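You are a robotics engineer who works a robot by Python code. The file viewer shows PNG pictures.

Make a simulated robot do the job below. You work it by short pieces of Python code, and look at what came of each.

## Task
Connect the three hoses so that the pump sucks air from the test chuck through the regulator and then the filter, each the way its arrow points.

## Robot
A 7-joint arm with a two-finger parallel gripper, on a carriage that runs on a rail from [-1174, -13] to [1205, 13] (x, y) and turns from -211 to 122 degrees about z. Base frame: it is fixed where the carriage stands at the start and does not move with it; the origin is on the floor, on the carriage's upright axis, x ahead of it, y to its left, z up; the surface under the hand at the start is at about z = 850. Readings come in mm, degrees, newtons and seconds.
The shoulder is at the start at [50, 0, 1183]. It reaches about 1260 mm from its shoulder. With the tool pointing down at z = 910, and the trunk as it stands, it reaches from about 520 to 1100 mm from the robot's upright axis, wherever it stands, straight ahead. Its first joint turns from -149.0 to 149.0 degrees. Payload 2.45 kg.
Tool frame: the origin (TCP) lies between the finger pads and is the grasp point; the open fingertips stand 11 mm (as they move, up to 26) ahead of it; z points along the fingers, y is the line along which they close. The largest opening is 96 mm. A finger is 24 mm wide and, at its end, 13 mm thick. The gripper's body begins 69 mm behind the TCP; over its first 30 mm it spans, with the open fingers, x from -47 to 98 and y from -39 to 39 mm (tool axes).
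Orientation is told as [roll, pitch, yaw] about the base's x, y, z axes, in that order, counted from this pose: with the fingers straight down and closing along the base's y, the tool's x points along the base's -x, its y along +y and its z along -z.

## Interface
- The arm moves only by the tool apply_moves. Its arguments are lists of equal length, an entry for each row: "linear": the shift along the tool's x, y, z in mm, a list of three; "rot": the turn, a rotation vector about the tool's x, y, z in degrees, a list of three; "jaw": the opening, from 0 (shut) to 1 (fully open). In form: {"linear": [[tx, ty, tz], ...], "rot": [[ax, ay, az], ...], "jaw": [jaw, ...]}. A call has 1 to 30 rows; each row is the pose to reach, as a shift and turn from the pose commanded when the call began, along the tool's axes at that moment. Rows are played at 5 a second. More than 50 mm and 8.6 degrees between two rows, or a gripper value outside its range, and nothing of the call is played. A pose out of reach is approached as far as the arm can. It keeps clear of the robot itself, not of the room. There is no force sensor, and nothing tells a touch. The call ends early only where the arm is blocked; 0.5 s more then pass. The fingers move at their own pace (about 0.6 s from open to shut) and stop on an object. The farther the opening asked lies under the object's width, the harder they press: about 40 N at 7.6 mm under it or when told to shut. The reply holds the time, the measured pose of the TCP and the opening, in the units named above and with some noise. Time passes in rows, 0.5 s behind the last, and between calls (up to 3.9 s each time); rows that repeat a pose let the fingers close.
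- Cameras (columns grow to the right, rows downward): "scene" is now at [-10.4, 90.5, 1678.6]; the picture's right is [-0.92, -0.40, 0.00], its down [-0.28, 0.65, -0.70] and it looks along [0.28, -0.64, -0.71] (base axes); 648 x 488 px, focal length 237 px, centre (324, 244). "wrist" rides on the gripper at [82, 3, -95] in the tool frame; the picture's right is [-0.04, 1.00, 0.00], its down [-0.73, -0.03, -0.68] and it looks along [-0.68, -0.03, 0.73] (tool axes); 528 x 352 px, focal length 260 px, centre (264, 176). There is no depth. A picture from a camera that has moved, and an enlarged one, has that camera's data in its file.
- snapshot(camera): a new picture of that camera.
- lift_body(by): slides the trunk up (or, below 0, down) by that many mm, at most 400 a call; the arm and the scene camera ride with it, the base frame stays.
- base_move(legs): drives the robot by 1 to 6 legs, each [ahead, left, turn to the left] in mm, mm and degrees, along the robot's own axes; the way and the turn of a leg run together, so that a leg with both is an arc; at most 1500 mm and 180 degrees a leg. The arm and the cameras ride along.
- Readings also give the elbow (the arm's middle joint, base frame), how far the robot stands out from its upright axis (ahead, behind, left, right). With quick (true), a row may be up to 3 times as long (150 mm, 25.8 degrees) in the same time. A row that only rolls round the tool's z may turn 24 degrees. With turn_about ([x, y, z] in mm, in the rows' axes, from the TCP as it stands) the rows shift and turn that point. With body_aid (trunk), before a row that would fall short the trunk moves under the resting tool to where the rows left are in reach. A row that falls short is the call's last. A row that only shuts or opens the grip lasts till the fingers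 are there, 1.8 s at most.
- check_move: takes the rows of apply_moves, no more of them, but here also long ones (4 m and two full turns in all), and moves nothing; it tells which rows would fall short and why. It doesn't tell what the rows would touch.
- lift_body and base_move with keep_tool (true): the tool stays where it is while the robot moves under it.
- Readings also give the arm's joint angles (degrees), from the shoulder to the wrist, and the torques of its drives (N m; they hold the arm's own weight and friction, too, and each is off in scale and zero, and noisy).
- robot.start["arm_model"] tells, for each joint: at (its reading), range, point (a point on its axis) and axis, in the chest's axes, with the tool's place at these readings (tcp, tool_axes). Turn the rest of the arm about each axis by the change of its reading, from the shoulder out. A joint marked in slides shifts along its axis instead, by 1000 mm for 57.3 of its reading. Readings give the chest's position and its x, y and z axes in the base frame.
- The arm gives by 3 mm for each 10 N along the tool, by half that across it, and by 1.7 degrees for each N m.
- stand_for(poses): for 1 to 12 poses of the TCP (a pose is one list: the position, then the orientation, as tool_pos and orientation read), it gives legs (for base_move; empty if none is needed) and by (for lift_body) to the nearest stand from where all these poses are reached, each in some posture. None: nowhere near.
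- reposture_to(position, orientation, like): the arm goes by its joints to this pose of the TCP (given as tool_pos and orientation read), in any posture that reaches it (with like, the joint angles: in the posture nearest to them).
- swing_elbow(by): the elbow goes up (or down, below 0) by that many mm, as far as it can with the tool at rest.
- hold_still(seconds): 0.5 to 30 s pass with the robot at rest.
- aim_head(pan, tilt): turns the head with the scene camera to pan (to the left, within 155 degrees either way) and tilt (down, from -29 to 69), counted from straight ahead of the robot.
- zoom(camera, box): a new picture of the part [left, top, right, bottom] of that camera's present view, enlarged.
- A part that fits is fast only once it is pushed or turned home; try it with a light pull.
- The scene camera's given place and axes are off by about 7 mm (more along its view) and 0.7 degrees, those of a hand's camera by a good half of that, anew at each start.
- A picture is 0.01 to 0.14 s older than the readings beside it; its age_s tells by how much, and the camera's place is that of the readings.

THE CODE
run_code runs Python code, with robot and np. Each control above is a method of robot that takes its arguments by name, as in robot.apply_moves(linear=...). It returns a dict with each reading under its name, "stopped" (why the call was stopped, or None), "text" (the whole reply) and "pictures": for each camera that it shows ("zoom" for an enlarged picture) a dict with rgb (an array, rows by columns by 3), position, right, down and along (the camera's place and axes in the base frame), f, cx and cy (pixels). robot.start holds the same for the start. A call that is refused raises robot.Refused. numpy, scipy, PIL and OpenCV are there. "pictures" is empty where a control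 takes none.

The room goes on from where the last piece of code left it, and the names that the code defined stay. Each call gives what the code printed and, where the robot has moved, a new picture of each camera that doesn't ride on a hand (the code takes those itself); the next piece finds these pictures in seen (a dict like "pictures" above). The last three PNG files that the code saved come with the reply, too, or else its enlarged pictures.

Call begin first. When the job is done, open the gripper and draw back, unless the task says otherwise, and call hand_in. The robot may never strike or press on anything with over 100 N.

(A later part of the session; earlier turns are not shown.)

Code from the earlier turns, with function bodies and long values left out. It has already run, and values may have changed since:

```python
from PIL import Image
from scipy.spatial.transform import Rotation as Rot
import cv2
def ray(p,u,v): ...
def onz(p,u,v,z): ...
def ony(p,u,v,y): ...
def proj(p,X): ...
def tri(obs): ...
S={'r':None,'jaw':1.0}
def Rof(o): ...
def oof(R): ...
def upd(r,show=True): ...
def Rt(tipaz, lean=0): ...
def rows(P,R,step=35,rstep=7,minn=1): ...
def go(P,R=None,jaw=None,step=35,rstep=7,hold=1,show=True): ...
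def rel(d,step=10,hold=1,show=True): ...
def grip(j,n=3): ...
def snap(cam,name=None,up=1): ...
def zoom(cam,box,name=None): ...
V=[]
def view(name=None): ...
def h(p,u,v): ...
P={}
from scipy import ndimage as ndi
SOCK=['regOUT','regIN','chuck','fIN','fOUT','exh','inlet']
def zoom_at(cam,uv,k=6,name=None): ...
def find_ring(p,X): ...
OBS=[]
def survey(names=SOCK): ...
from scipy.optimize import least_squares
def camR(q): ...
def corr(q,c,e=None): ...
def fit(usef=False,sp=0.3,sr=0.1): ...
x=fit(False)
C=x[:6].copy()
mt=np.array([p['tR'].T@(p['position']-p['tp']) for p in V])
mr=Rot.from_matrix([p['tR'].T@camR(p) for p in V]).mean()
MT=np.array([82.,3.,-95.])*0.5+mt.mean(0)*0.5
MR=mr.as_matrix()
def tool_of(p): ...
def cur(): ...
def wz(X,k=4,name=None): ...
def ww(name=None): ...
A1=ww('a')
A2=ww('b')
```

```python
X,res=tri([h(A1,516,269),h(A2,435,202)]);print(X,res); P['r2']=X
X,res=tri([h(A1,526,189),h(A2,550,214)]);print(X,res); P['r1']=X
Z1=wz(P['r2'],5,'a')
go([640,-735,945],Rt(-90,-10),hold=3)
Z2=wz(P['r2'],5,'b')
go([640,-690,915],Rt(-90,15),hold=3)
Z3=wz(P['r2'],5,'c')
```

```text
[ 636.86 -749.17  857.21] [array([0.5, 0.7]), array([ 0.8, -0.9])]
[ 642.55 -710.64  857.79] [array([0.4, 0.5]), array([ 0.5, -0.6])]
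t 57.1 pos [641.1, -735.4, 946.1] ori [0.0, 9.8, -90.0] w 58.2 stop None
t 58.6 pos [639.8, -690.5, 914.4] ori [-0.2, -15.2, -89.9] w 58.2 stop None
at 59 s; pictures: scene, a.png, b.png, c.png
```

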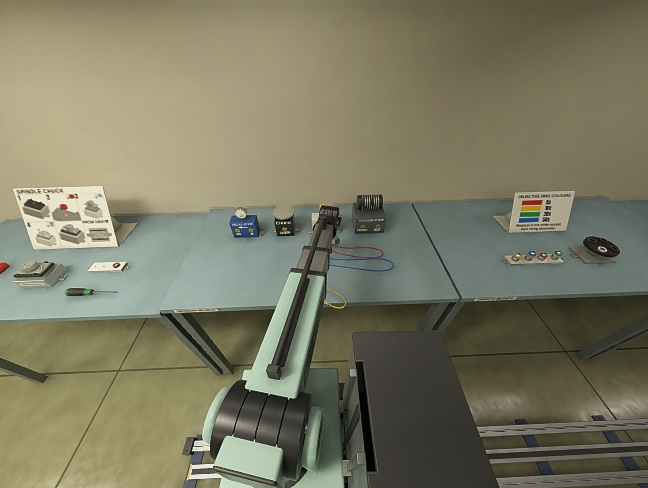

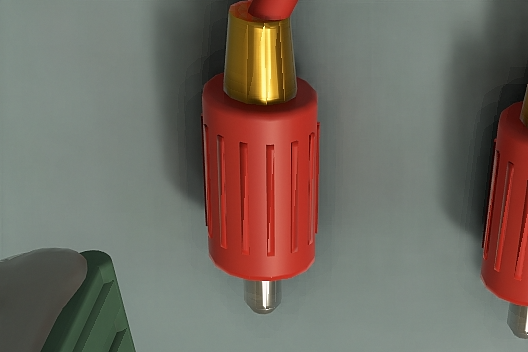

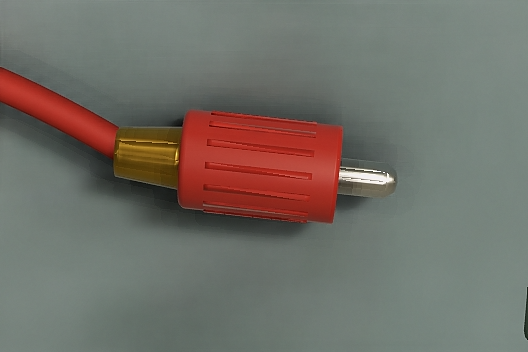

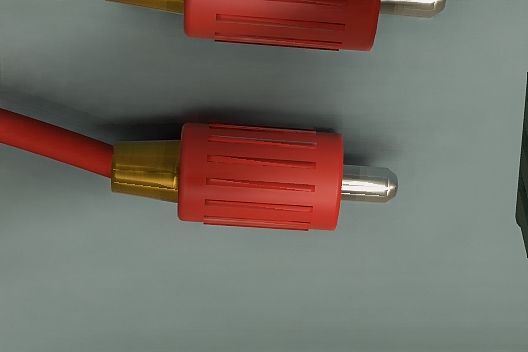

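```python
from scipy.spatial import ConvexHull
def cmask(im,col):
    hsv=cv2.cvtColor(np.ascontiguousarray(im),cv2.COLOR_RGB2HSV).astype(int); H,Sa,Va=hsv[...,0],hsv[...,1],hsv[...,2]
    f=im.astype(float); r,g,b=f[...,0],f[...,1],f[...,2]
    if col=='r': m=(r>1.5*g+8)&((H<9)|(H>170))
    if col=='b': m=(b>1.45*r+10)&(H>98)&(H<125)&(b>g*1.15)
    if col=='y': m=(H>17)&(H<34)&(Sa>130)&(Va>45)
    return ndi.binary_fill_holes(ndi.binary_opening(ndi.binary_closing(m,iterations=1),iterations=1))
def projn(p,X):
    d=np.asarray(X)-p['position']; z=d@p['along']
    return np.c_[p['cx']+p['f']*(d@p['right'])/z,p['cy']+p['f']*(d@p['down'])/z]
TH=np.linspace(0,2*np.pi,48,endpoint=False)
def rev(c,ax,prof):
    u=np.cross(ax,[0.1,0.2,1.]);u/=np.linalg.norm(u);v=np.cross(ax,u)
    ring=np.outer(np.cos(TH),u)+np.outer(np.sin(TH),v)
    return np.vstack([c+ax*s+ring*r for s,r in prof])
DIM=dict(R=7.5,L=24.,pr=2.6,pl=9.5)
def bodyprof(R,L,e=1.2): return [(-L/2,R-e),(-L/2+.3*e,R-.3*e),(-L/2+e,R),(L/2-e,R),(L/2-.3*e,R-.3*e),(L/2,R-e),(-L/3,R+.3),(L/3,R+.3)]
def pinprof(): 
    L,pr,pl=DIM['L'],DIM['pr'],DIM['pl']
    return [(L/2,pr)]+[(L/2+pl-pr+pr*np.sin(t),pr*np.cos(t)+1e-3) for t in np.linspace(0,np.pi/2,5)]
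def axv(az,el): az,el=np.radians([az,el]); return np.array([np.cos(az)*np.cos(el),np.sin(az)*np.cos(el),np.sin(el)])
def sdist(p,pts,X):
    hl=ConvexHull(projn(p,X)); return (pts@hl.equations[:,:2].T+hl.equations[:,2]).max(1)
def contour(p,col,c):
    m=cmask(p['rgb'],col); lab,n=ndi.label(m); uv=proj(p,c).round().astype(int)
    idx=ndi.distance_transform_edt(lab==0,return_distances=False,return_indices=True)
    uv=np.clip(uv,0,[m.shape[1]-1,m.shape[0]-1]); l=lab[idx[0][uv[1],uv[0]],idx[1][uv[1],uv[0]]]
    big=cv2.resize((lab==l).astype(np.float32),None,fx=2,fy=2,interpolation=cv2.INTER_LINEAR)>0.5
    cs,_=cv2.findContours(big.astype(np.uint8),cv2.RETR_EXTERNAL,cv2.CHAIN_APPROX_NONE)
    pts=(max(cs,key=len)[:,0,:].astype(float)+0.5)/2
    ok=(pts[:,0]>2)&(pts[:,1]>2)&(pts[:,0]<m.shape[1]-2)&(pts[:,1]<m.shape[0]-2)
    return pts[ok][::4]
def draw(p,c,ax,name,pts=None,extra=(),k=2):
    im=cv2.resize(p['rgb'],None,fx=k,fy=k,interpolation=cv2.INTER_CUBIC)
    for prof,colr in ((bodyprof(DIM['R'],DIM['L']),(0,255,0)),(pinprof(),(0,255,255))):
        q=projn(p,rev(c,ax,prof)); hl=q[ConvexHull(q).vertices]
        cv2.polylines(im,[((hl*k-.5)*16).astype(np.int32)],True,colr,1,cv2.LINE_AA,4)
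    if pts is not None:
        for u,v in pts: cv2.circle(im,(int(u*k),int(v*k)),1,(255,255,255),-1)
    for X in extra:
        u,v=proj(p,X); cv2.drawMarker(im,(int(u*k),int(v*k)),(255,0,255),cv2.MARKER_CROSS,14,1)
    Image.fromarray(im).save(name+'.png')
Zs=[Z1,Z2,Z3]; cs=[contour(p,'r',P['r2']) for p in Zs]
def f(x):
    r=[]
    for i,(p,pts) in enumerate(zip(Zs,cs)):
        r+=list(sdist(p,pts,rev(x[:3]+x[7+3*i:10+3*i],axv(x[3],x[4]),bodyprof(x[5],x[6]))))
    return np.r_[r,x[7:]/0.4*1.5]
s=least_squares(f,np.r_[P['r2'],0,0,7.5,24,np.zeros(9)],loss='soft_l1',f_scale=1.5)
s=least_squares(f,s.x,loss='cauchy',f_scale=1.5);print(s.x)
DIM['R'],DIM['L']=s.x[5:7]
for i,n in enumerate('abc'): draw(Zs[i],s.x[:3]+s.x[7+3*i:10+3*i],axv(*s.x[3:5]),n,cs[i])
```

```text
[ 636.55 -747.26  858.66   -7.99    0.92    7.28   24.03    0.17   -2.1
   -0.72   -0.03    0.01   -0.03   -0.12    0.06    0.34]
at 59 s; pictures: a.png, b.png, c.png
```

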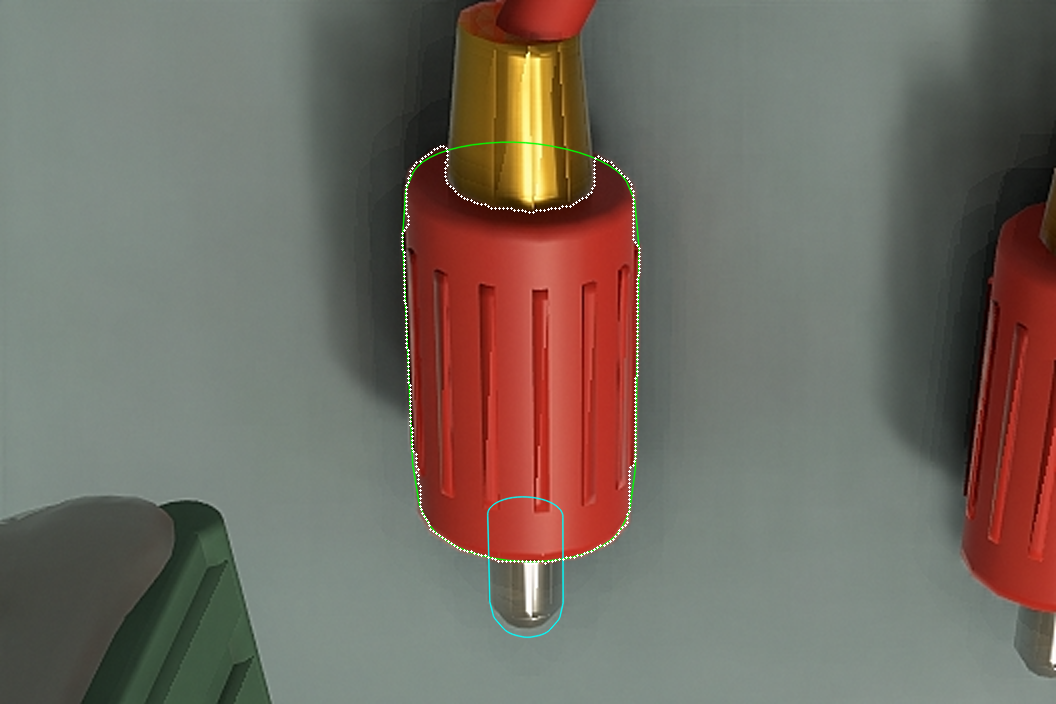

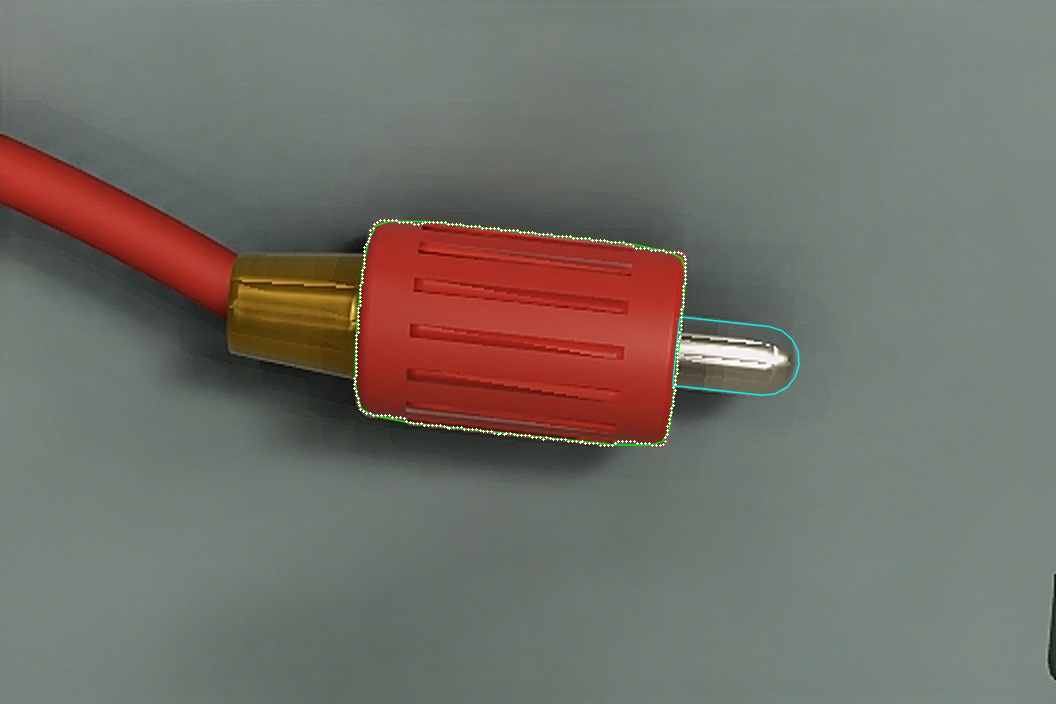

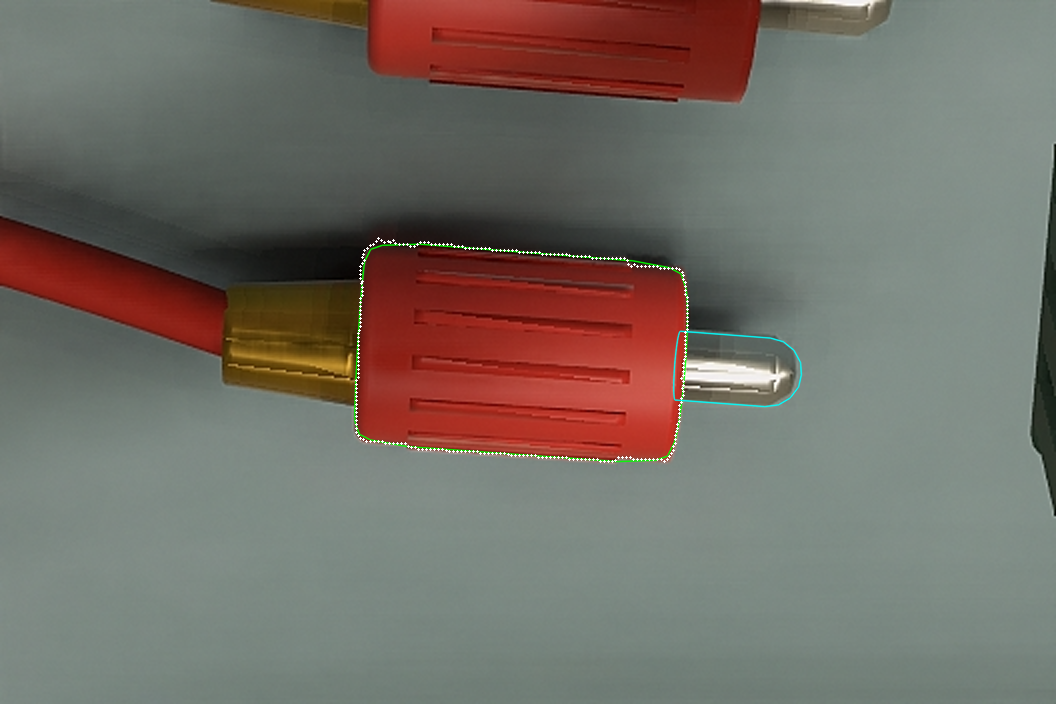

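```python
DIM['pl']=9.0;DIM['pr']=2.5
go([640,-690,960],Rt(-90,15),jaw=15/96,hold=4)
F=ww('a'); tp,tR=F['tool']
F2=wz(tp+tR@[0,0,10],3,'b')
for X in ([12,7.5,26],[-12,7.5,26],[12,-7.5,26],[-12,-7.5,26],[0,0,0]):
    print(X,proj(F2,tp+tR@X))
sc=snap('scene'); zoom_at('scene',proj(sc,tp),6,'c')
```

```text
t 59.9 pos [640.7, -689.7, 960.8] ori [-0.2, -14.8, -89.9] w 14.9 stop None
[12, 7.5, 26] [307.89  58.75]
[-12, 7.5, 26] [312.17 176.32]
[12, -7.5, 26] [217.8   61.48]
[-12, -7.5, 26] [232.08 178.48]
[0, 0, 0] [261.26 214.86]
at 60 s; pictures: scene, a.png, b.png, c.png
```

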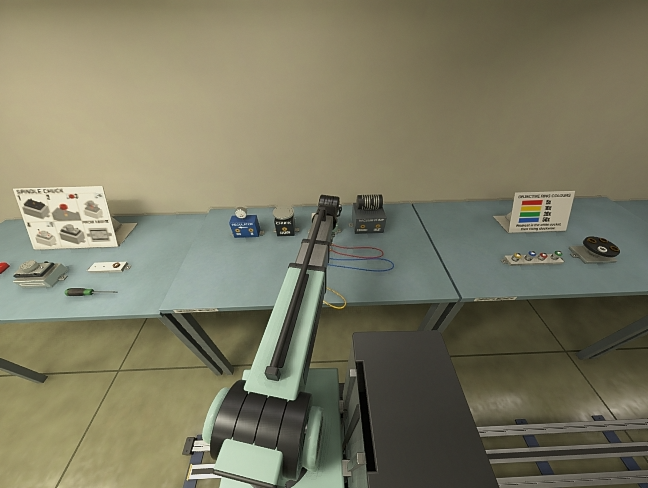

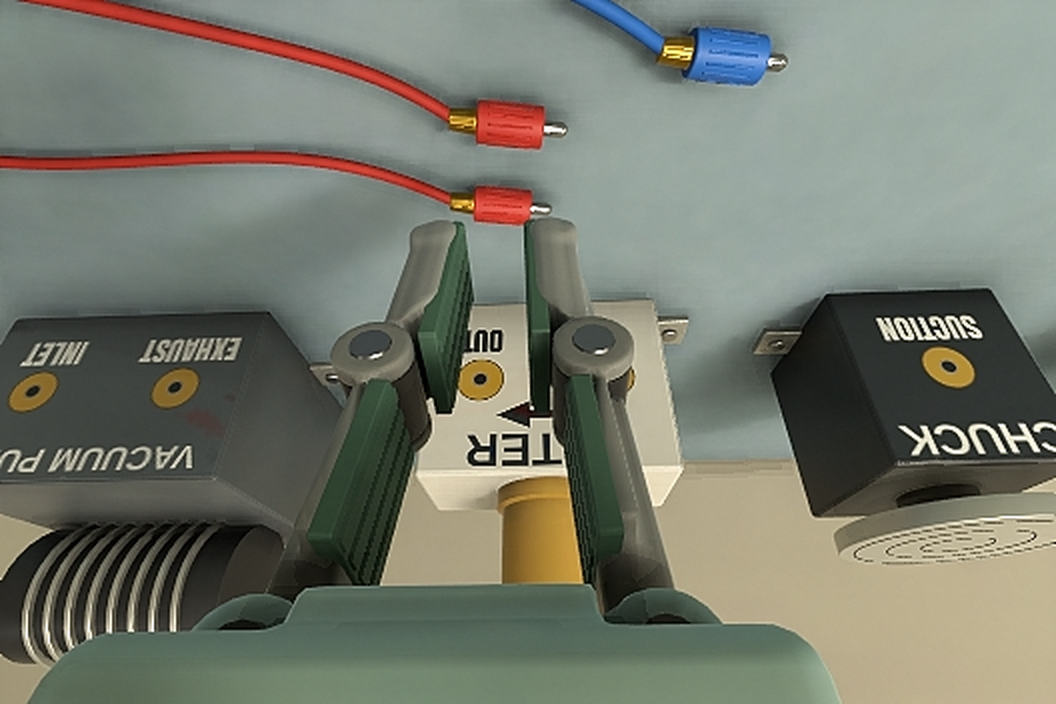

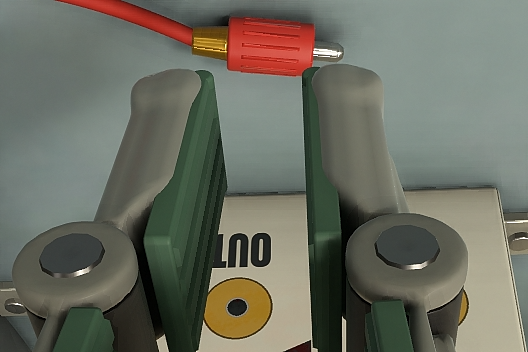

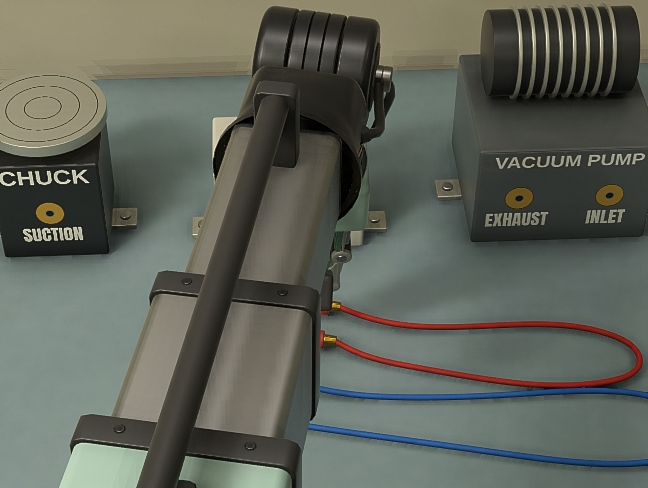

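```python
DIM['R']=7.3;DIM['L']=24.0
ZP=858.3; LEAN=15; FWD=9.5; UPZ=20.5; YOFF=-0.7
def fitplug(p,col,c0,az0,el0=0,sz=0.3,sel=0.5,name=None,z0=ZP):
    pts=contour(p,col,c0)
    def f(x):
        return np.r_[sdist(p,pts,rev(x[:3],axv(x[3],x[4]),bodyprof(DIM['R'],DIM['L']))),(x[2]-z0)/sz*np.ones(25)*.8,(x[4]-el0)/sel*np.ones(25)*.8]
    x0=np.r_[c0,az0,el0]
    s=least_squares(f,x0,loss='soft_l1',f_scale=1.5); s=least_squares(f,s.x,loss='cauchy',f_scale=1.5)
    r=f(s.x)[:len(pts)]; print('plug',s.x,'inl',round(np.mean(abs(r)<2),2),'med',round(np.median(abs(r)),2))
    if name: draw(p,s.x[:3],axv(*s.x[3:5]),name,pts)
    return s.x
def grasp_pose(c,az,dz=0):
    R=Rt(az,LEAN); return np.r_[c[:2],ZP]-axv(az,0)*FWD+[0,0,UPZ+dz]-R[:,1]*YOFF,R
c=np.array([636.6,-748.5,ZP]);az=-8
go([620,-735,950],Rt(az,LEAN),jaw=28/96)
go(*grasp_pose(c,az,25),hold=3)
q=wz(c,4); xx=fitplug(q,'r',c,az,name='a'); ww('b'); print(cur()[0],grasp_pose(xx[:3],xx[3],25)[0])
```

```text
t 62.9 pos [619.4, -733.9, 948.1] ori [0.2, -14.9, -7.9] w 28.0 stop None
t 63.9 pos [627.6, -746.5, 901.3] ori [0.2, -14.9, -7.9] w 28.0 stop None
plug [ 637.2  -749.86  858.39   -8.06    0.18] inl 0.67 med 0.6
[ 627.18 -747.54  902.11] [ 627.89 -747.84  903.8 ]
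at 64 s; pictures: scene, a.png, b.png
```

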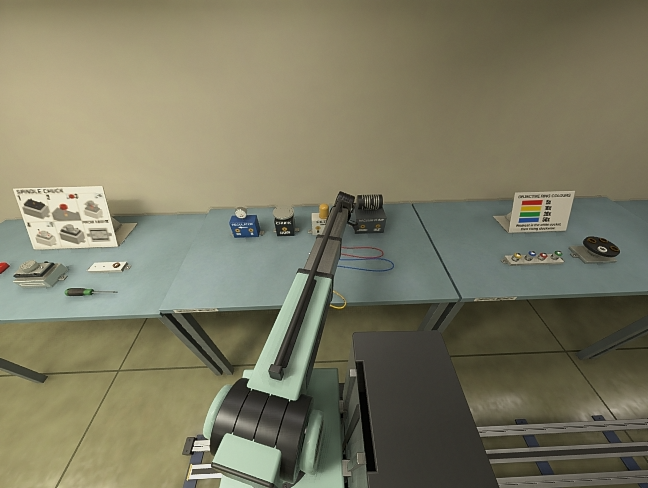

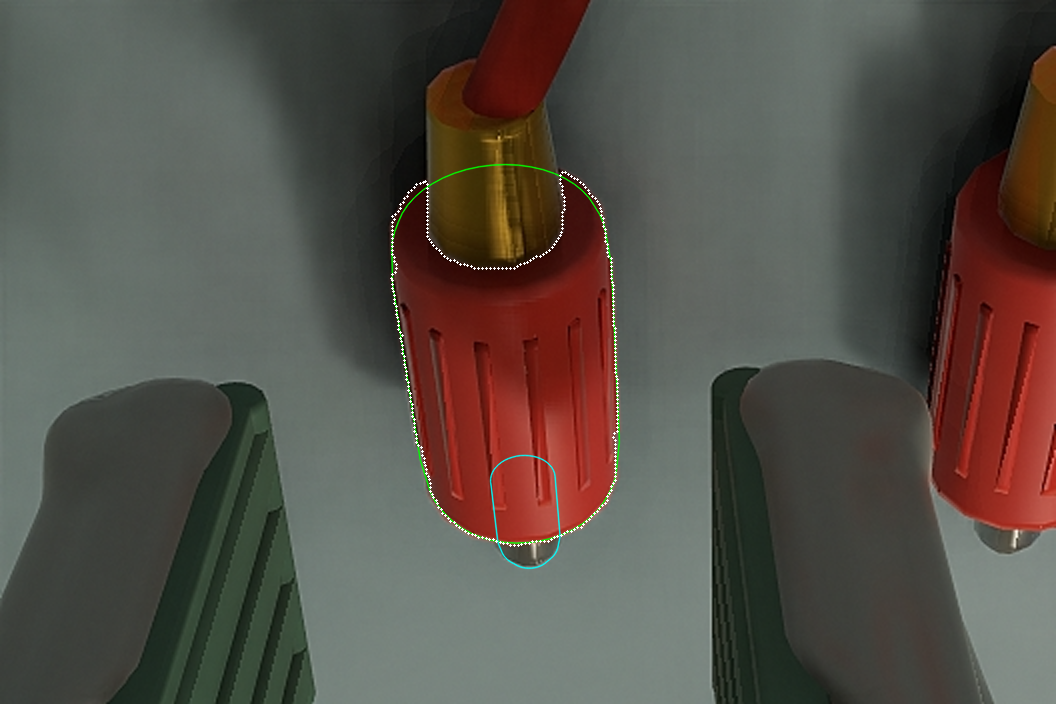

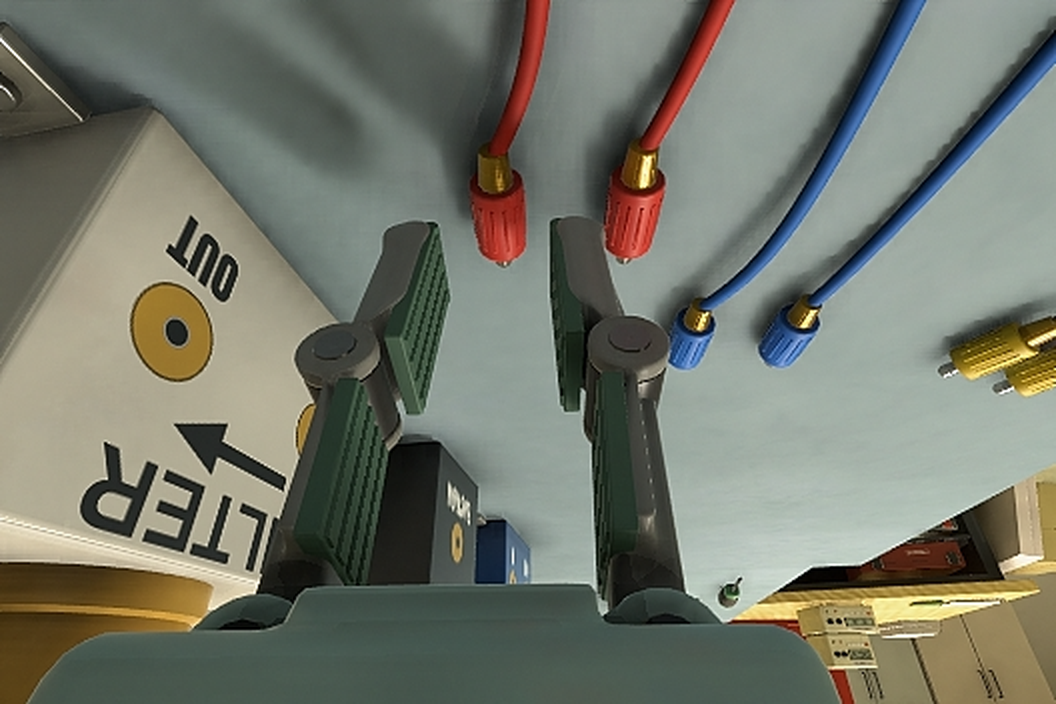

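```python
c=xx[:3];az=xx[3]
go(*grasp_pose(c,az,6),step=8,hold=2); print(cur()[0],grasp_pose(c,az,6)[0])
go(*grasp_pose(c,az,0),step=3,hold=2); print(cur()[0],grasp_pose(c,az,0)[0])
q=wz(c,4); xx=fitplug(q,'r',c,az,name='a'); print(grasp_pose(xx[:3],xx[3])[0]); print(S['r']['joint torques'])
```

```text
t 65.2 pos [629.5, -746.0, 886.9] ori [0.1, -14.9, -7.9] w 28.0 stop None
[ 628.51 -746.16  886.22] [ 627.89 -747.84  884.8 ]
t 66.4 pos [629.3, -747.1, 880.0] ori [0.1, -14.9, -7.9] w 28.0 stop None
[ 627.53 -748.    879.48] [ 627.89 -747.84  878.8 ]
plug [ 636.93 -749.1   858.35   -8.14    0.27] inl 0.57 med 1.12
[ 627.63 -747.06  878.8 ]
[-0.45, 35.38, -3.82, -4.24, 0.47, -0.19, -0.06]
at 66 s; pictures: scene, a.png
```

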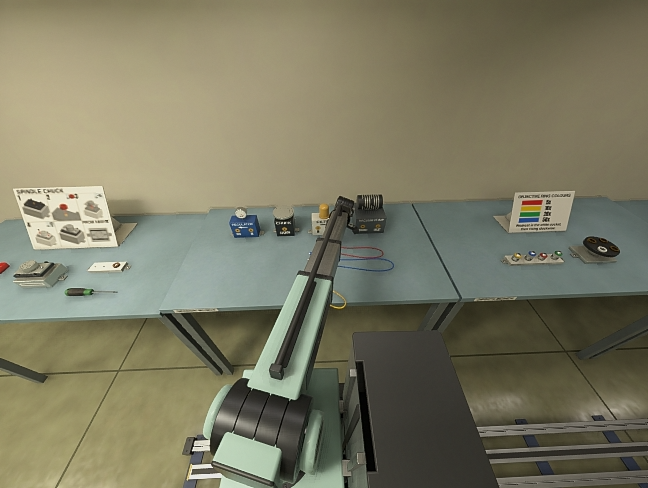

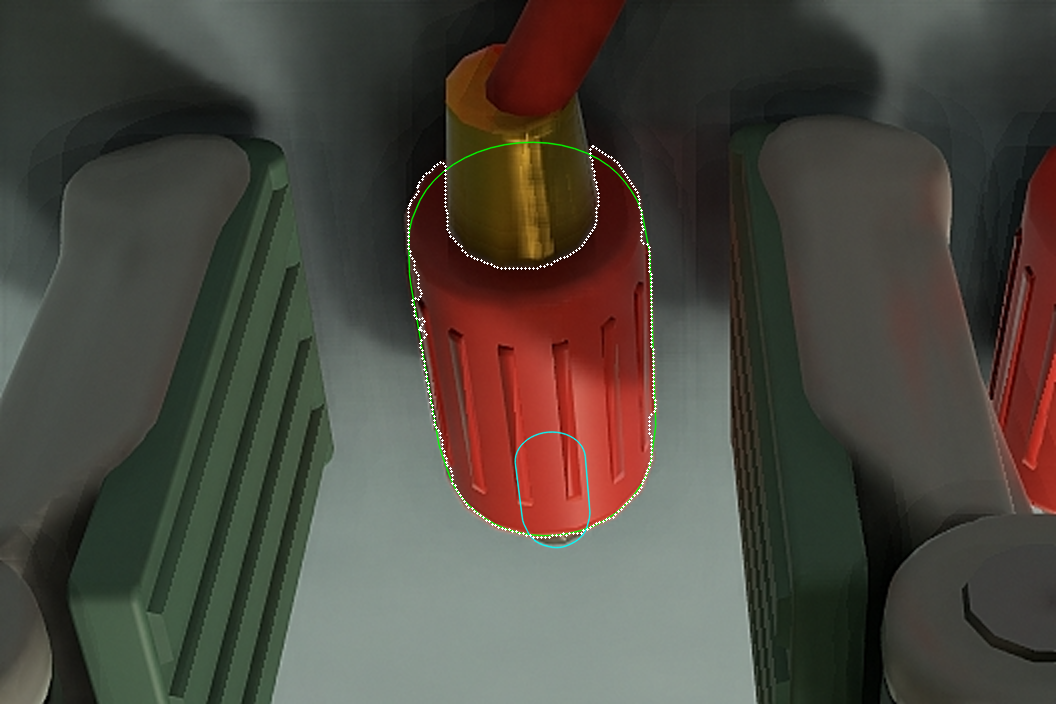

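```python
rel([0,0.4,-0.7]); 
grip(0.2,2); grip(0.0,4)
q=wz(c,4); xx=fitplug(q,'r',c,az,name='a')
def intool(q,xx):
    tp,tR=q['tool']; return tR.T@(xx[:3]-tp), tR.T@axv(*xx[3:5])
G=intool(q,xx); print(G)
rel([0,0,25],step=6,hold=2)
def held(col,name=None,sz=0.6,sel=1.5):
    tp,tR=cur(); c=tp+tR@G[0]; q=wz(c,4); tp,tR=q['tool']; c=tp+tR@G[0]; a=tR@G[1]
    xx=fitplug(q,col,c,np.degrees(np.arctan2(a[1],a[0])),np.degrees(np.arcsin(a[2])),sz=sz,sel=sel,z0=c[2],name=name)
    g=intool(q,xx); print('in tool',g); return q,xx,g
q,xx,g=held('r','b'); ww('c')
```

```text
t 67.0 pos [629.9, -746.2, 879.8] ori [0.2, -14.9, -7.9] w 28.0 stop None
t 67.7 pos [629.8, -746.1, 879.7] ori [0.1, -15.5, -8.1] w 18.7 stop None
t 68.9 pos [629.8, -746.1, 879.7] ori [0.1, -15.5, -8.1] w 14.8 stop None
plug [ 637.93 -750.46  858.24   -8.69    0.21] inl 0.35 med 4.89
(array([-4.24, -0.72, 22.71]), array([-0.97, -0.01,  0.26]))
t 70.4 pos [628.6, -748.2, 902.4] ori [0.1, -15.5, -8.1] w 14.8 stop None
plug [ 638.53 -752.07  881.29   -8.5     2.38] inl 0.46 med 3.07
in tool (array([-4.24, -0.71, 23.04]), array([-0.97, -0.01,  0.23]))
at 71 s; pictures: scene, a.png, b.png, c.png
```

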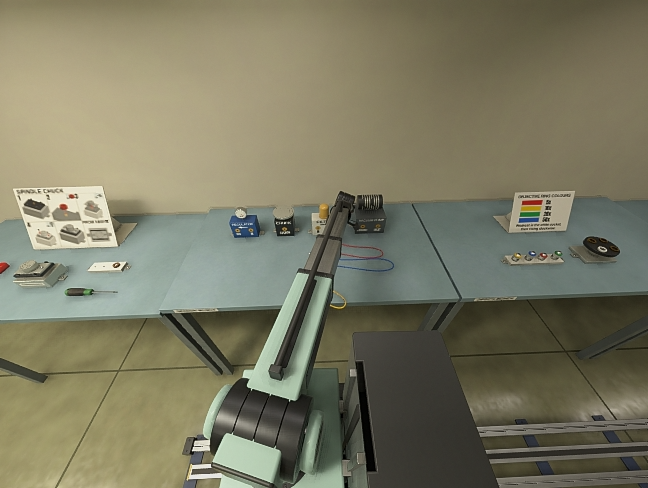

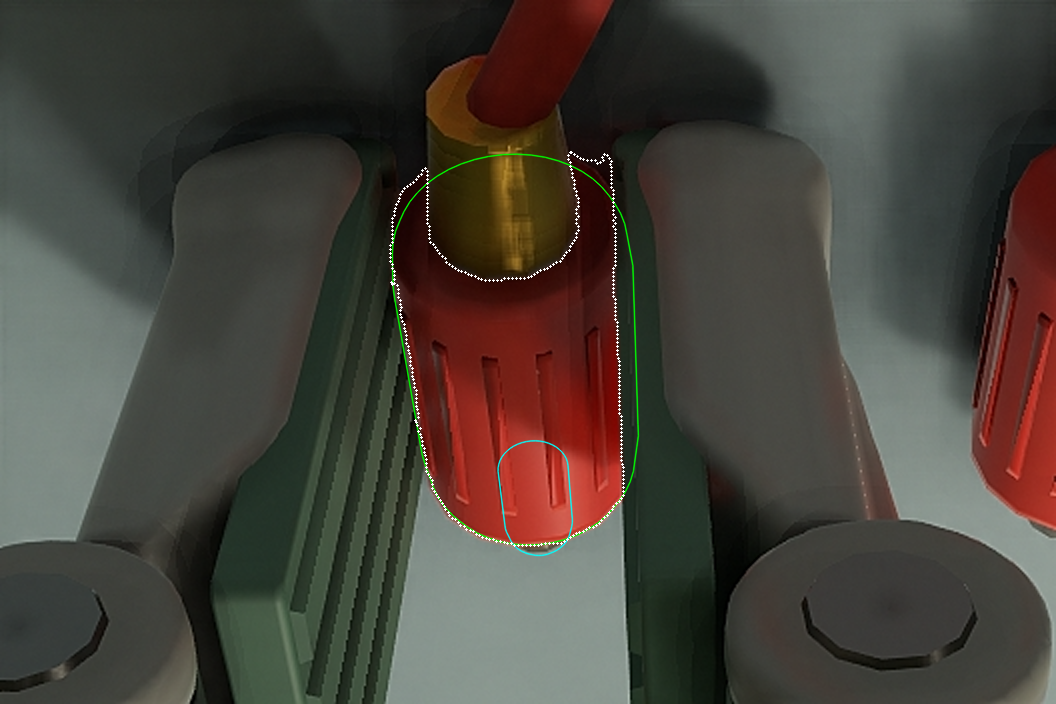

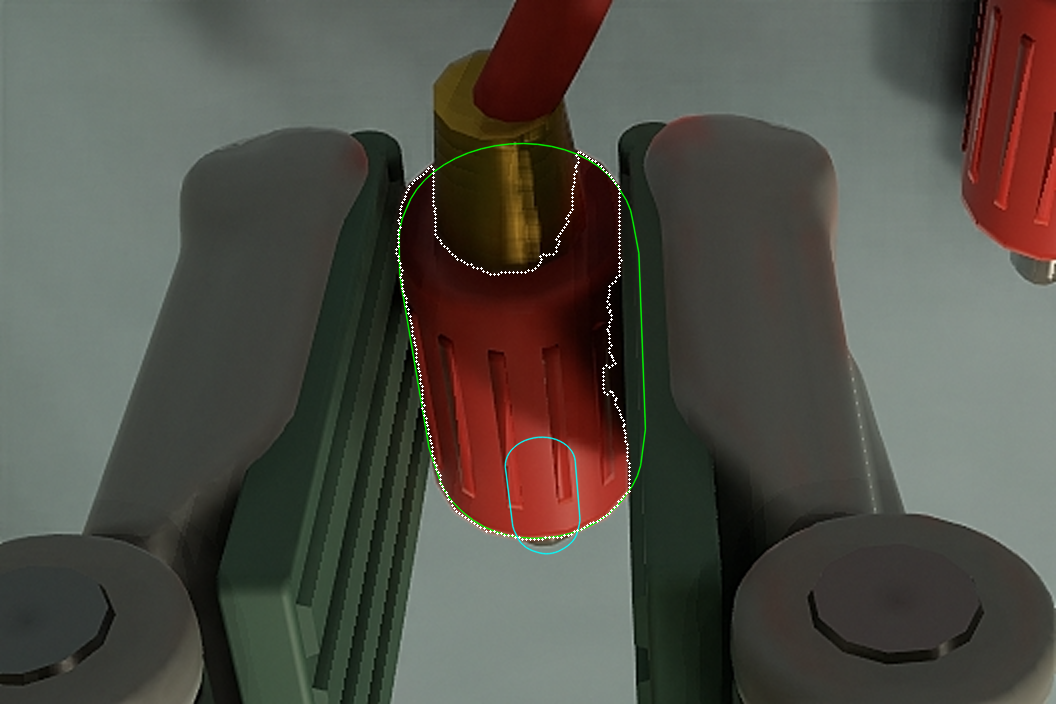

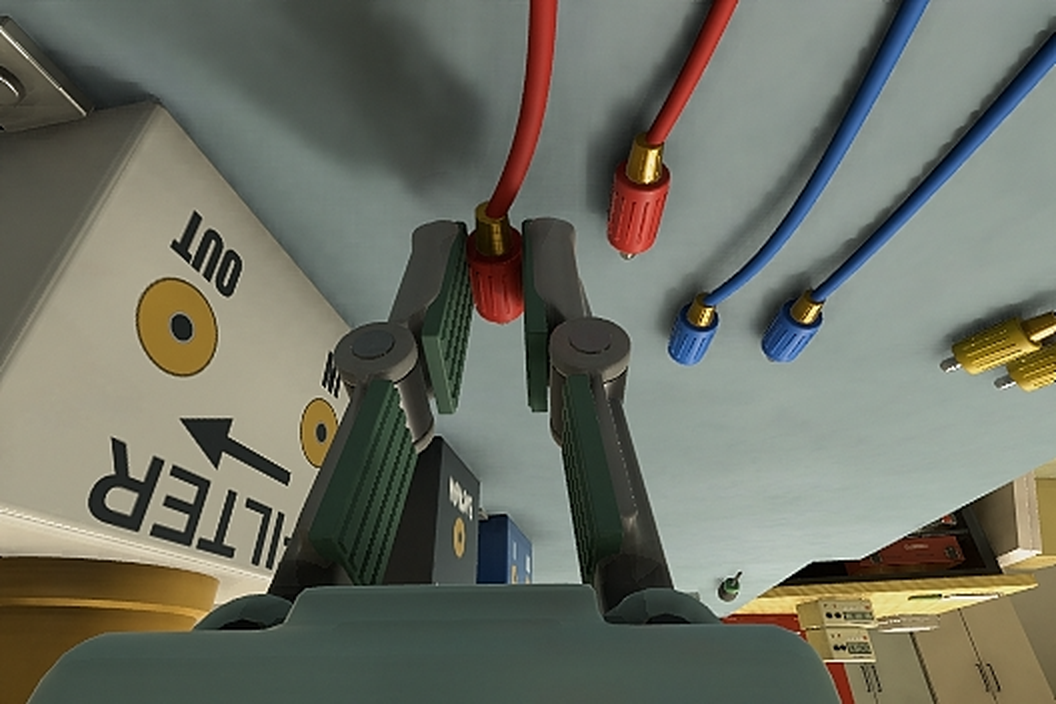

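```python
G=(np.array([-4.24,-0.72,22.8]),np.array([-0.966,0,0.259]))
AZI=-89.35; DI=axv(AZI,0)
def tool_for(tip,az=AZI):
    a=G[1]; lean=np.degrees(np.arctan2(a[2],-a[0])); R=Rt(az,lean)
    return np.array(tip)-R@(G[0]+G[1]*(DIM['L']/2+DIM['pl'])),R
def tip_now(tool=None):
    tp,tR=tool or cur(); return tp+tR@(G[0]+G[1]*(DIM['L']/2+DIM['pl']))
go(*tool_for([630,-760,930],-30),step=20,rstep=5)
go(*tool_for([520,-770,935],-70),step=20,rstep=5)
go(*tool_for(P['inlet']-DI*40+[0,0,10]),step=20,rstep=5,hold=2)
q,xx,g=held('r','a'); ww('b'); print(tip_now())
zoom('scene',[280,180,440,300],'c')
```

```text
t 72.0 pos [603.0, -742.0, 951.1] ori [0.1, -15.0, -29.9] w 14.8 stop None
t 74.4 pos [510.5, -739.9, 956.7] ori [-0.4, -15.0, -70.0] w 14.8 stop None
t 76.3 pos [387.9, -758.3, 930.0] ori [0.0, -15.0, -89.1] w 14.8 stop None
plug [ 386.17 -771.12  904.38  -87.68   10.84] inl 0.54 med 1.51
in tool (array([-7.07, -1.33, 27.72]), array([-1.  ,  0.03,  0.07]))
[ 387.03 -788.11  908.38]
at 76 s; pictures: scene, a.png, b.png, c.png
```

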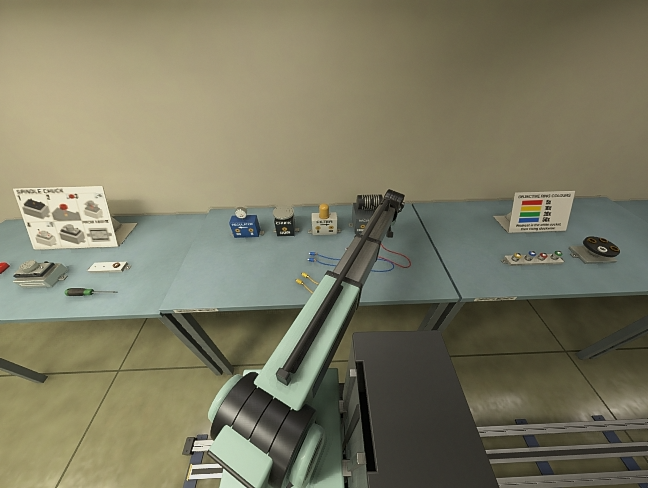

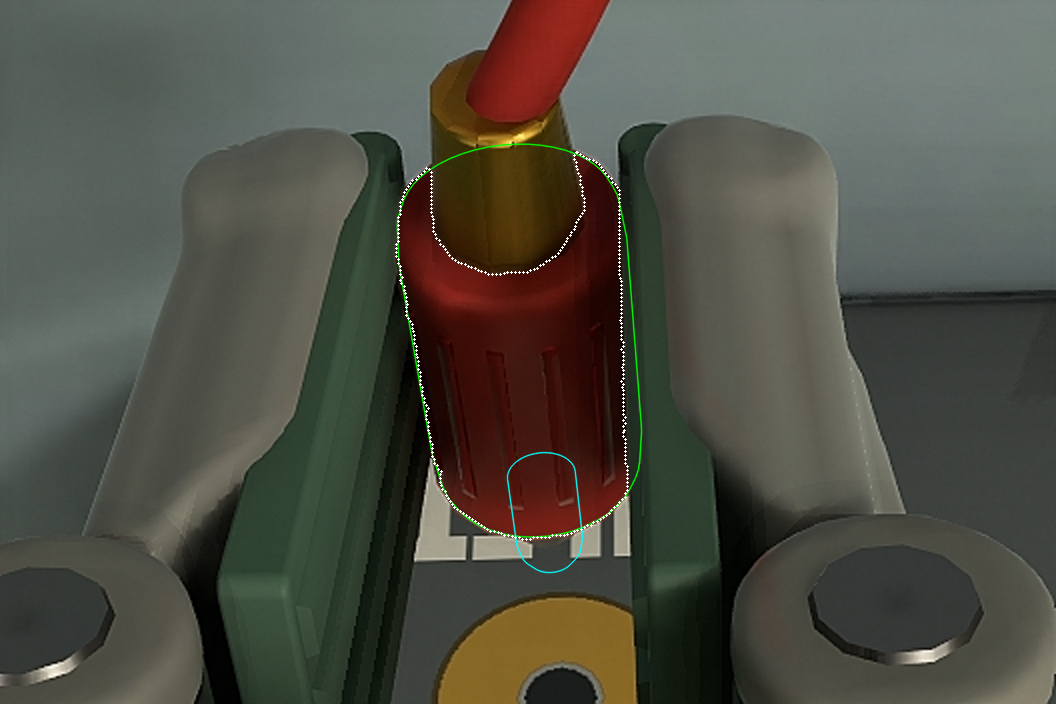

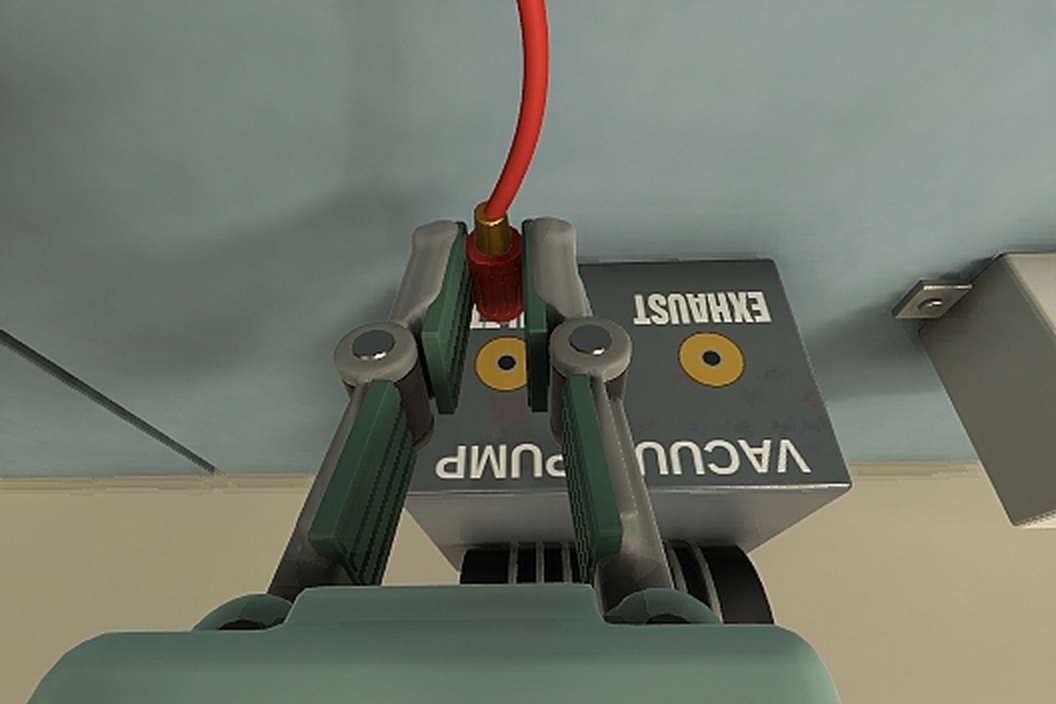

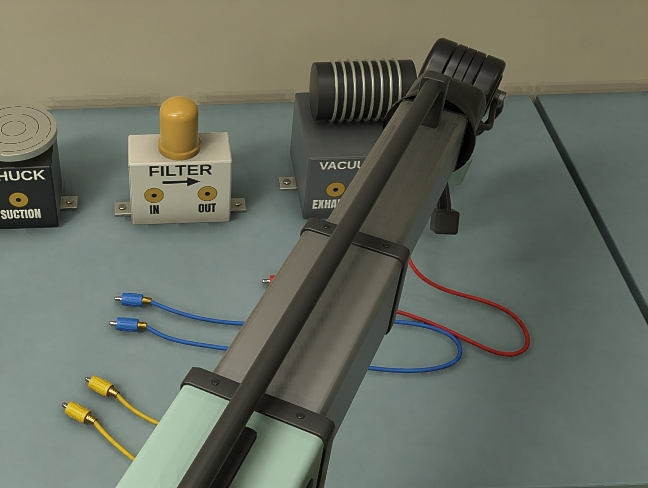

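```python
def hole_px(q,X):
    # centre of the black hole + steel rim, from the inner edge of the yellow ring
    im=q['rgb']; hsv=cv2.cvtColor(np.ascontiguousarray(im),cv2.COLOR_RGB2HSV)
    m=(hsv[...,0]>12)&(hsv[...,0]<30)&(hsv[...,1]>130)&(hsv[...,2]>45)
    f=ndi.binary_fill_holes(ndi.binary_opening(m)); hole=ndi.binary_opening(f&~m,iterations=2)
    lab,n=ndi.label(hole); uv=proj(q,X); best=None
    for i in range(1,n+1):
        mm=lab==i
        if mm.sum()<300: continue
        cy,cx=ndi.center_of_mass(mm); d=np.hypot(cx-uv[0],cy-uv[1])
        if best is None or d<best[0]: best=(d,cx+.5,cy+.5,mm.sum())
    return None if best is None or best[0]>60 else best[1:]
def measure(n,name=None):
    q=wz(0.5*(P[n]+tip_now()),4); hp=hole_px(q,P[n]); tip=tip_now(q['tool'])
    if hp is None:
        print('no hole'); H=P[n]
    else:
        o,d=ray(q,hp[0],hp[1]); H=o+d*((P[n]-o)@DI)/(d@DI)
    e=H-tip; lat=np.cross([0,0,1],DI)
    print('hole',H-P[n],'area',hp and hp[2],'tip->hole: ahead %.2f lat %.2f up %.2f'%(e@DI,e@lat,e[2]))
    if name:
        tp,tR=q['tool']; draw(q,tp+tR@G[0],tR@G[1],name,extra=[H,tip+DI*(e@DI)])
    return e
measure('inlet')
go(*tool_for(P['inlet']-DI*25),step=5,hold=2); measure('inlet')
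go(*tool_for(P['inlet']-DI*14),step=4,hold=2); e=measure('inlet','a'); print(S['r']['joint torques'])
```

```text
hole [-0.22 -0.   -0.91] area 1191 tip->hole: ahead 39.49 lat -1.80 up -9.73
t 77.7 pos [386.0, -771.4, 921.9] ori [-0.1, -15.2, -89.6] w 14.8 stop None
hole [-1.18 -0.01 -0.27] area 1422 tip->hole: ahead 25.46 lat 0.32 up -2.55
t 78.8 pos [386.3, -783.0, 919.2] ori [0.1, -15.1, -89.1] w 14.8 stop None
hole [-0.7  -0.01  1.12] area 1617 tip->hole: ahead 11.40 lat -1.19 up 2.71
[0.06, 37.98, -2.12, -2.41, 0.28, 0.14, -0.07]
at 79 s; pictures: scene, a.png
```

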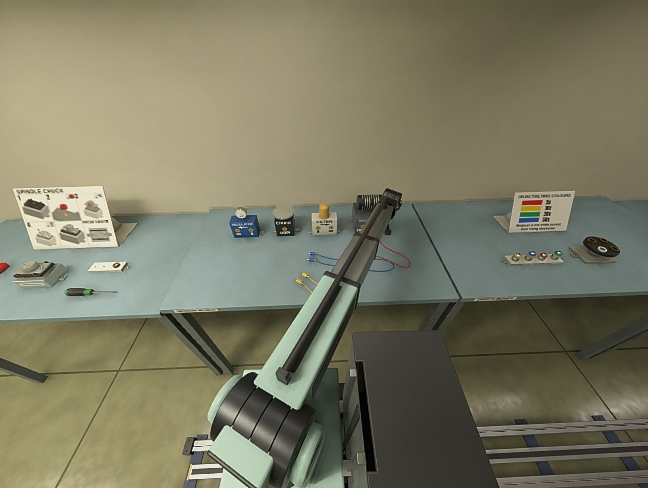

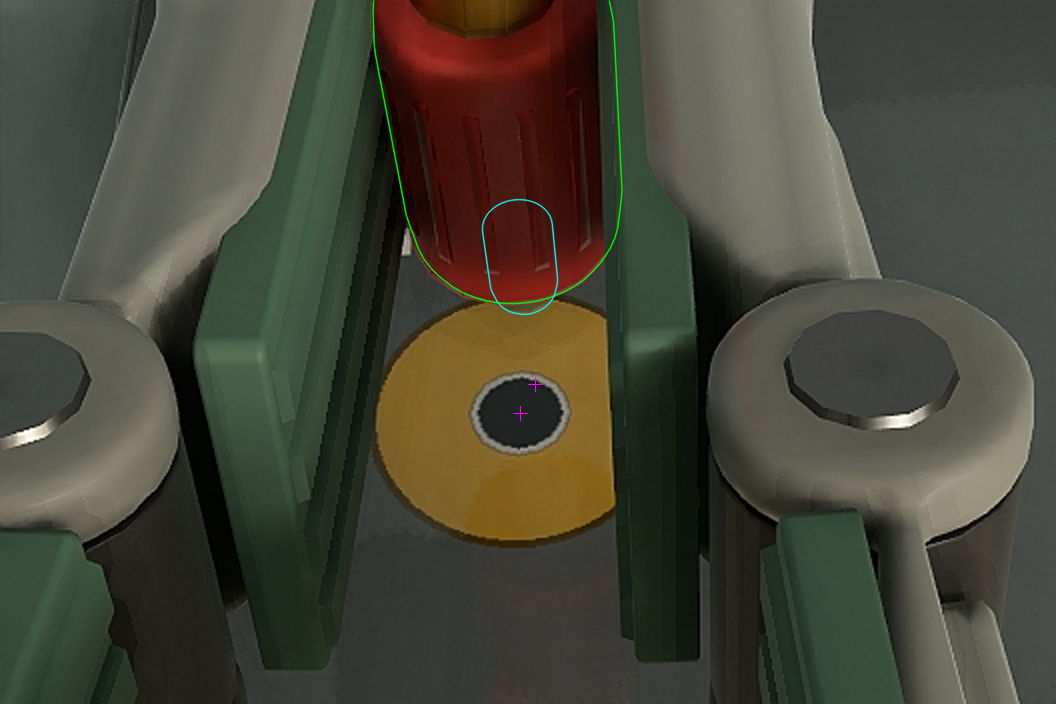

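```python
LAT=np.cross([0,0,1.],DI); UP=np.array([0,0,1.])
def ringfit(q,X0,RO=11.5,verbose=True):
    im=q['rgb'].astype(float); Y=im[...,0]*0.6+im[...,1]*0.4; ych=(im[...,0]-im[...,2])/(im[...,0]+im[...,2]+20)
    X=X0.copy(); th=np.linspace(0,2*np.pi,120,endpoint=False); dirs=np.outer(np.cos(th),LAT)+np.outer(np.sin(th),UP)
    for span in (3.0,1.2,0.6):
        pts=[];ds=[]
        rr=np.arange(RO-span,RO+span,0.02)
        for d in dirs:
            uv=projn(q,X+np.outer(rr,d))-.5
            if uv.min()<1 or uv[:,0].max()>526 or uv[:,1].max()>350: continue
            pr=ndi.map_coordinates(Y,[uv[:,1],uv[:,0]],order=1); g=-ndi.gaussian_filter1d(pr,4,order=1); i=np.argmax(g)
            if i<3 or i>len(rr)-4 or g[i]<0.5: continue
            ui=projn(q,X+np.outer([rr[i]-0.8,rr[i]-1.6],d))-.5
            col=np.array([ndi.map_coordinates(im[...,k],[ui[:,1],ui[:,0]],order=1) for k in range(3)])
            if not((col[0]>1.8*col[2])&(col[1]>0.58*col[0])&(col[1]<0.95*col[0])).all(): continue
            pts.append(uv[i]+.5);ds.append(d)
        if len(pts)<20: print('ring: few points');return None
        pts=np.array(pts)
        D=q['along']+np.outer((pts[:,0]-q['cx'])/q['f'],q['right'])+np.outer((pts[:,1]-q['cy'])/q['f'],q['down'])
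        def f(x):
            t=((x-q['position'])@DI)/(D@DI); return np.linalg.norm(q['position']+D*t[:,None]-x,axis=1)-RO
        s=least_squares(f,X,loss='cauchy',f_scale=0.3 if span>2 else 0.05); X=s.x
    if verbose: print('ring',X-X0,'n',len(pts),'inl',(abs(f(X))<0.08).sum())
    return X
def measure(n,name=None):
    q=wz(P[n],6); hp=hole_px(q,P[n]); tip=tip_now(q['tool']); H=P[n]
    if hp is not None:
        o,d=ray(q,hp[0],hp[1]); H=o+d*((P[n]-o)@DI)/(d@DI)
    e1=H-tip
    Hr=ringfit(q,H,verbose=True); 
    if Hr is None: Hr=H
    e=Hr-tip; e2=P[n]-tip_now((np.array(S['r']['tool_pos']),q['tool'][1])); e3=P[n]-tip
    B=np.array([DI,LAT,UP])
    print('ahead/lat/up  ring',B@e,' holepx',B@e1,' campose',B@e3,' toolpose',B@e2)
    if name:
        tp,tR=q['tool']; draw(q,tp+tR@G[0],tR@G[1],name,extra=[Hr,tip+DI*(e@DI)])
    return B@e
e=measure('inlet')
rel(DI*(e[0]-14)+LAT*e[1]+UP*e[2],hold=2); e=measure('inlet')
rel(DI*(e[0]-11)+LAT*e[1]+UP*e[2],hold=2); e=measure('inlet')
rel(DI*(e[0]-7)+LAT*e[1]+UP*e[2],hold=2); e=measure('inlet','a')
```

```text
ring [-0.2  -2.24 -1.3 ] n 88 inl 80
ahead/lat/up  ring [13.63 -1.42  1.4 ]  holepx [11.4  -1.19  2.7 ]  campose [11.4  -0.48  1.58]  toolpose [13.58 -0.34  1.24]
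t 79.5 pos [386.3, -782.9, 921.4] ori [0.1, -15.2, -89.1] w 14.8 stop None
ring [-0.04  0.28  0.3 ] n 72 inl 67
ahead/lat/up  ring [14.34 -0.42 -0.42]  holepx [14.62 -0.39 -0.72]  campose [14.62  0.3   0.46]  toolpose [13.66 -0.31 -0.99]
t 80.2 pos [385.3, -785.2, 920.7] ori [0.0, -15.1, -89.1] w 14.8 stop None
ring [-0.13 -1.55 -0.91] n 64 inl 61
ahead/lat/up  ring [11.4  -0.27 -0.38]  holepx [ 9.85 -0.11  0.53]  campose [ 9.85 -0.41 -0.78]  toolpose [11.38  0.66 -0.27]
t 80.9 pos [385.0, -789.8, 919.5] ori [0.0, -15.1, -89.1] w 14.8 stop None
ring [-0.09 -1.17 -0.65] n 57 inl 51
ahead/lat/up  ring [ 7.   -0.15  0.46]  holepx [ 5.83 -0.05  1.11]  campose [5.83 0.02 0.93]  toolpose [6.8  1.03 0.95]
at 81 s; pictures: scene, a.png
```

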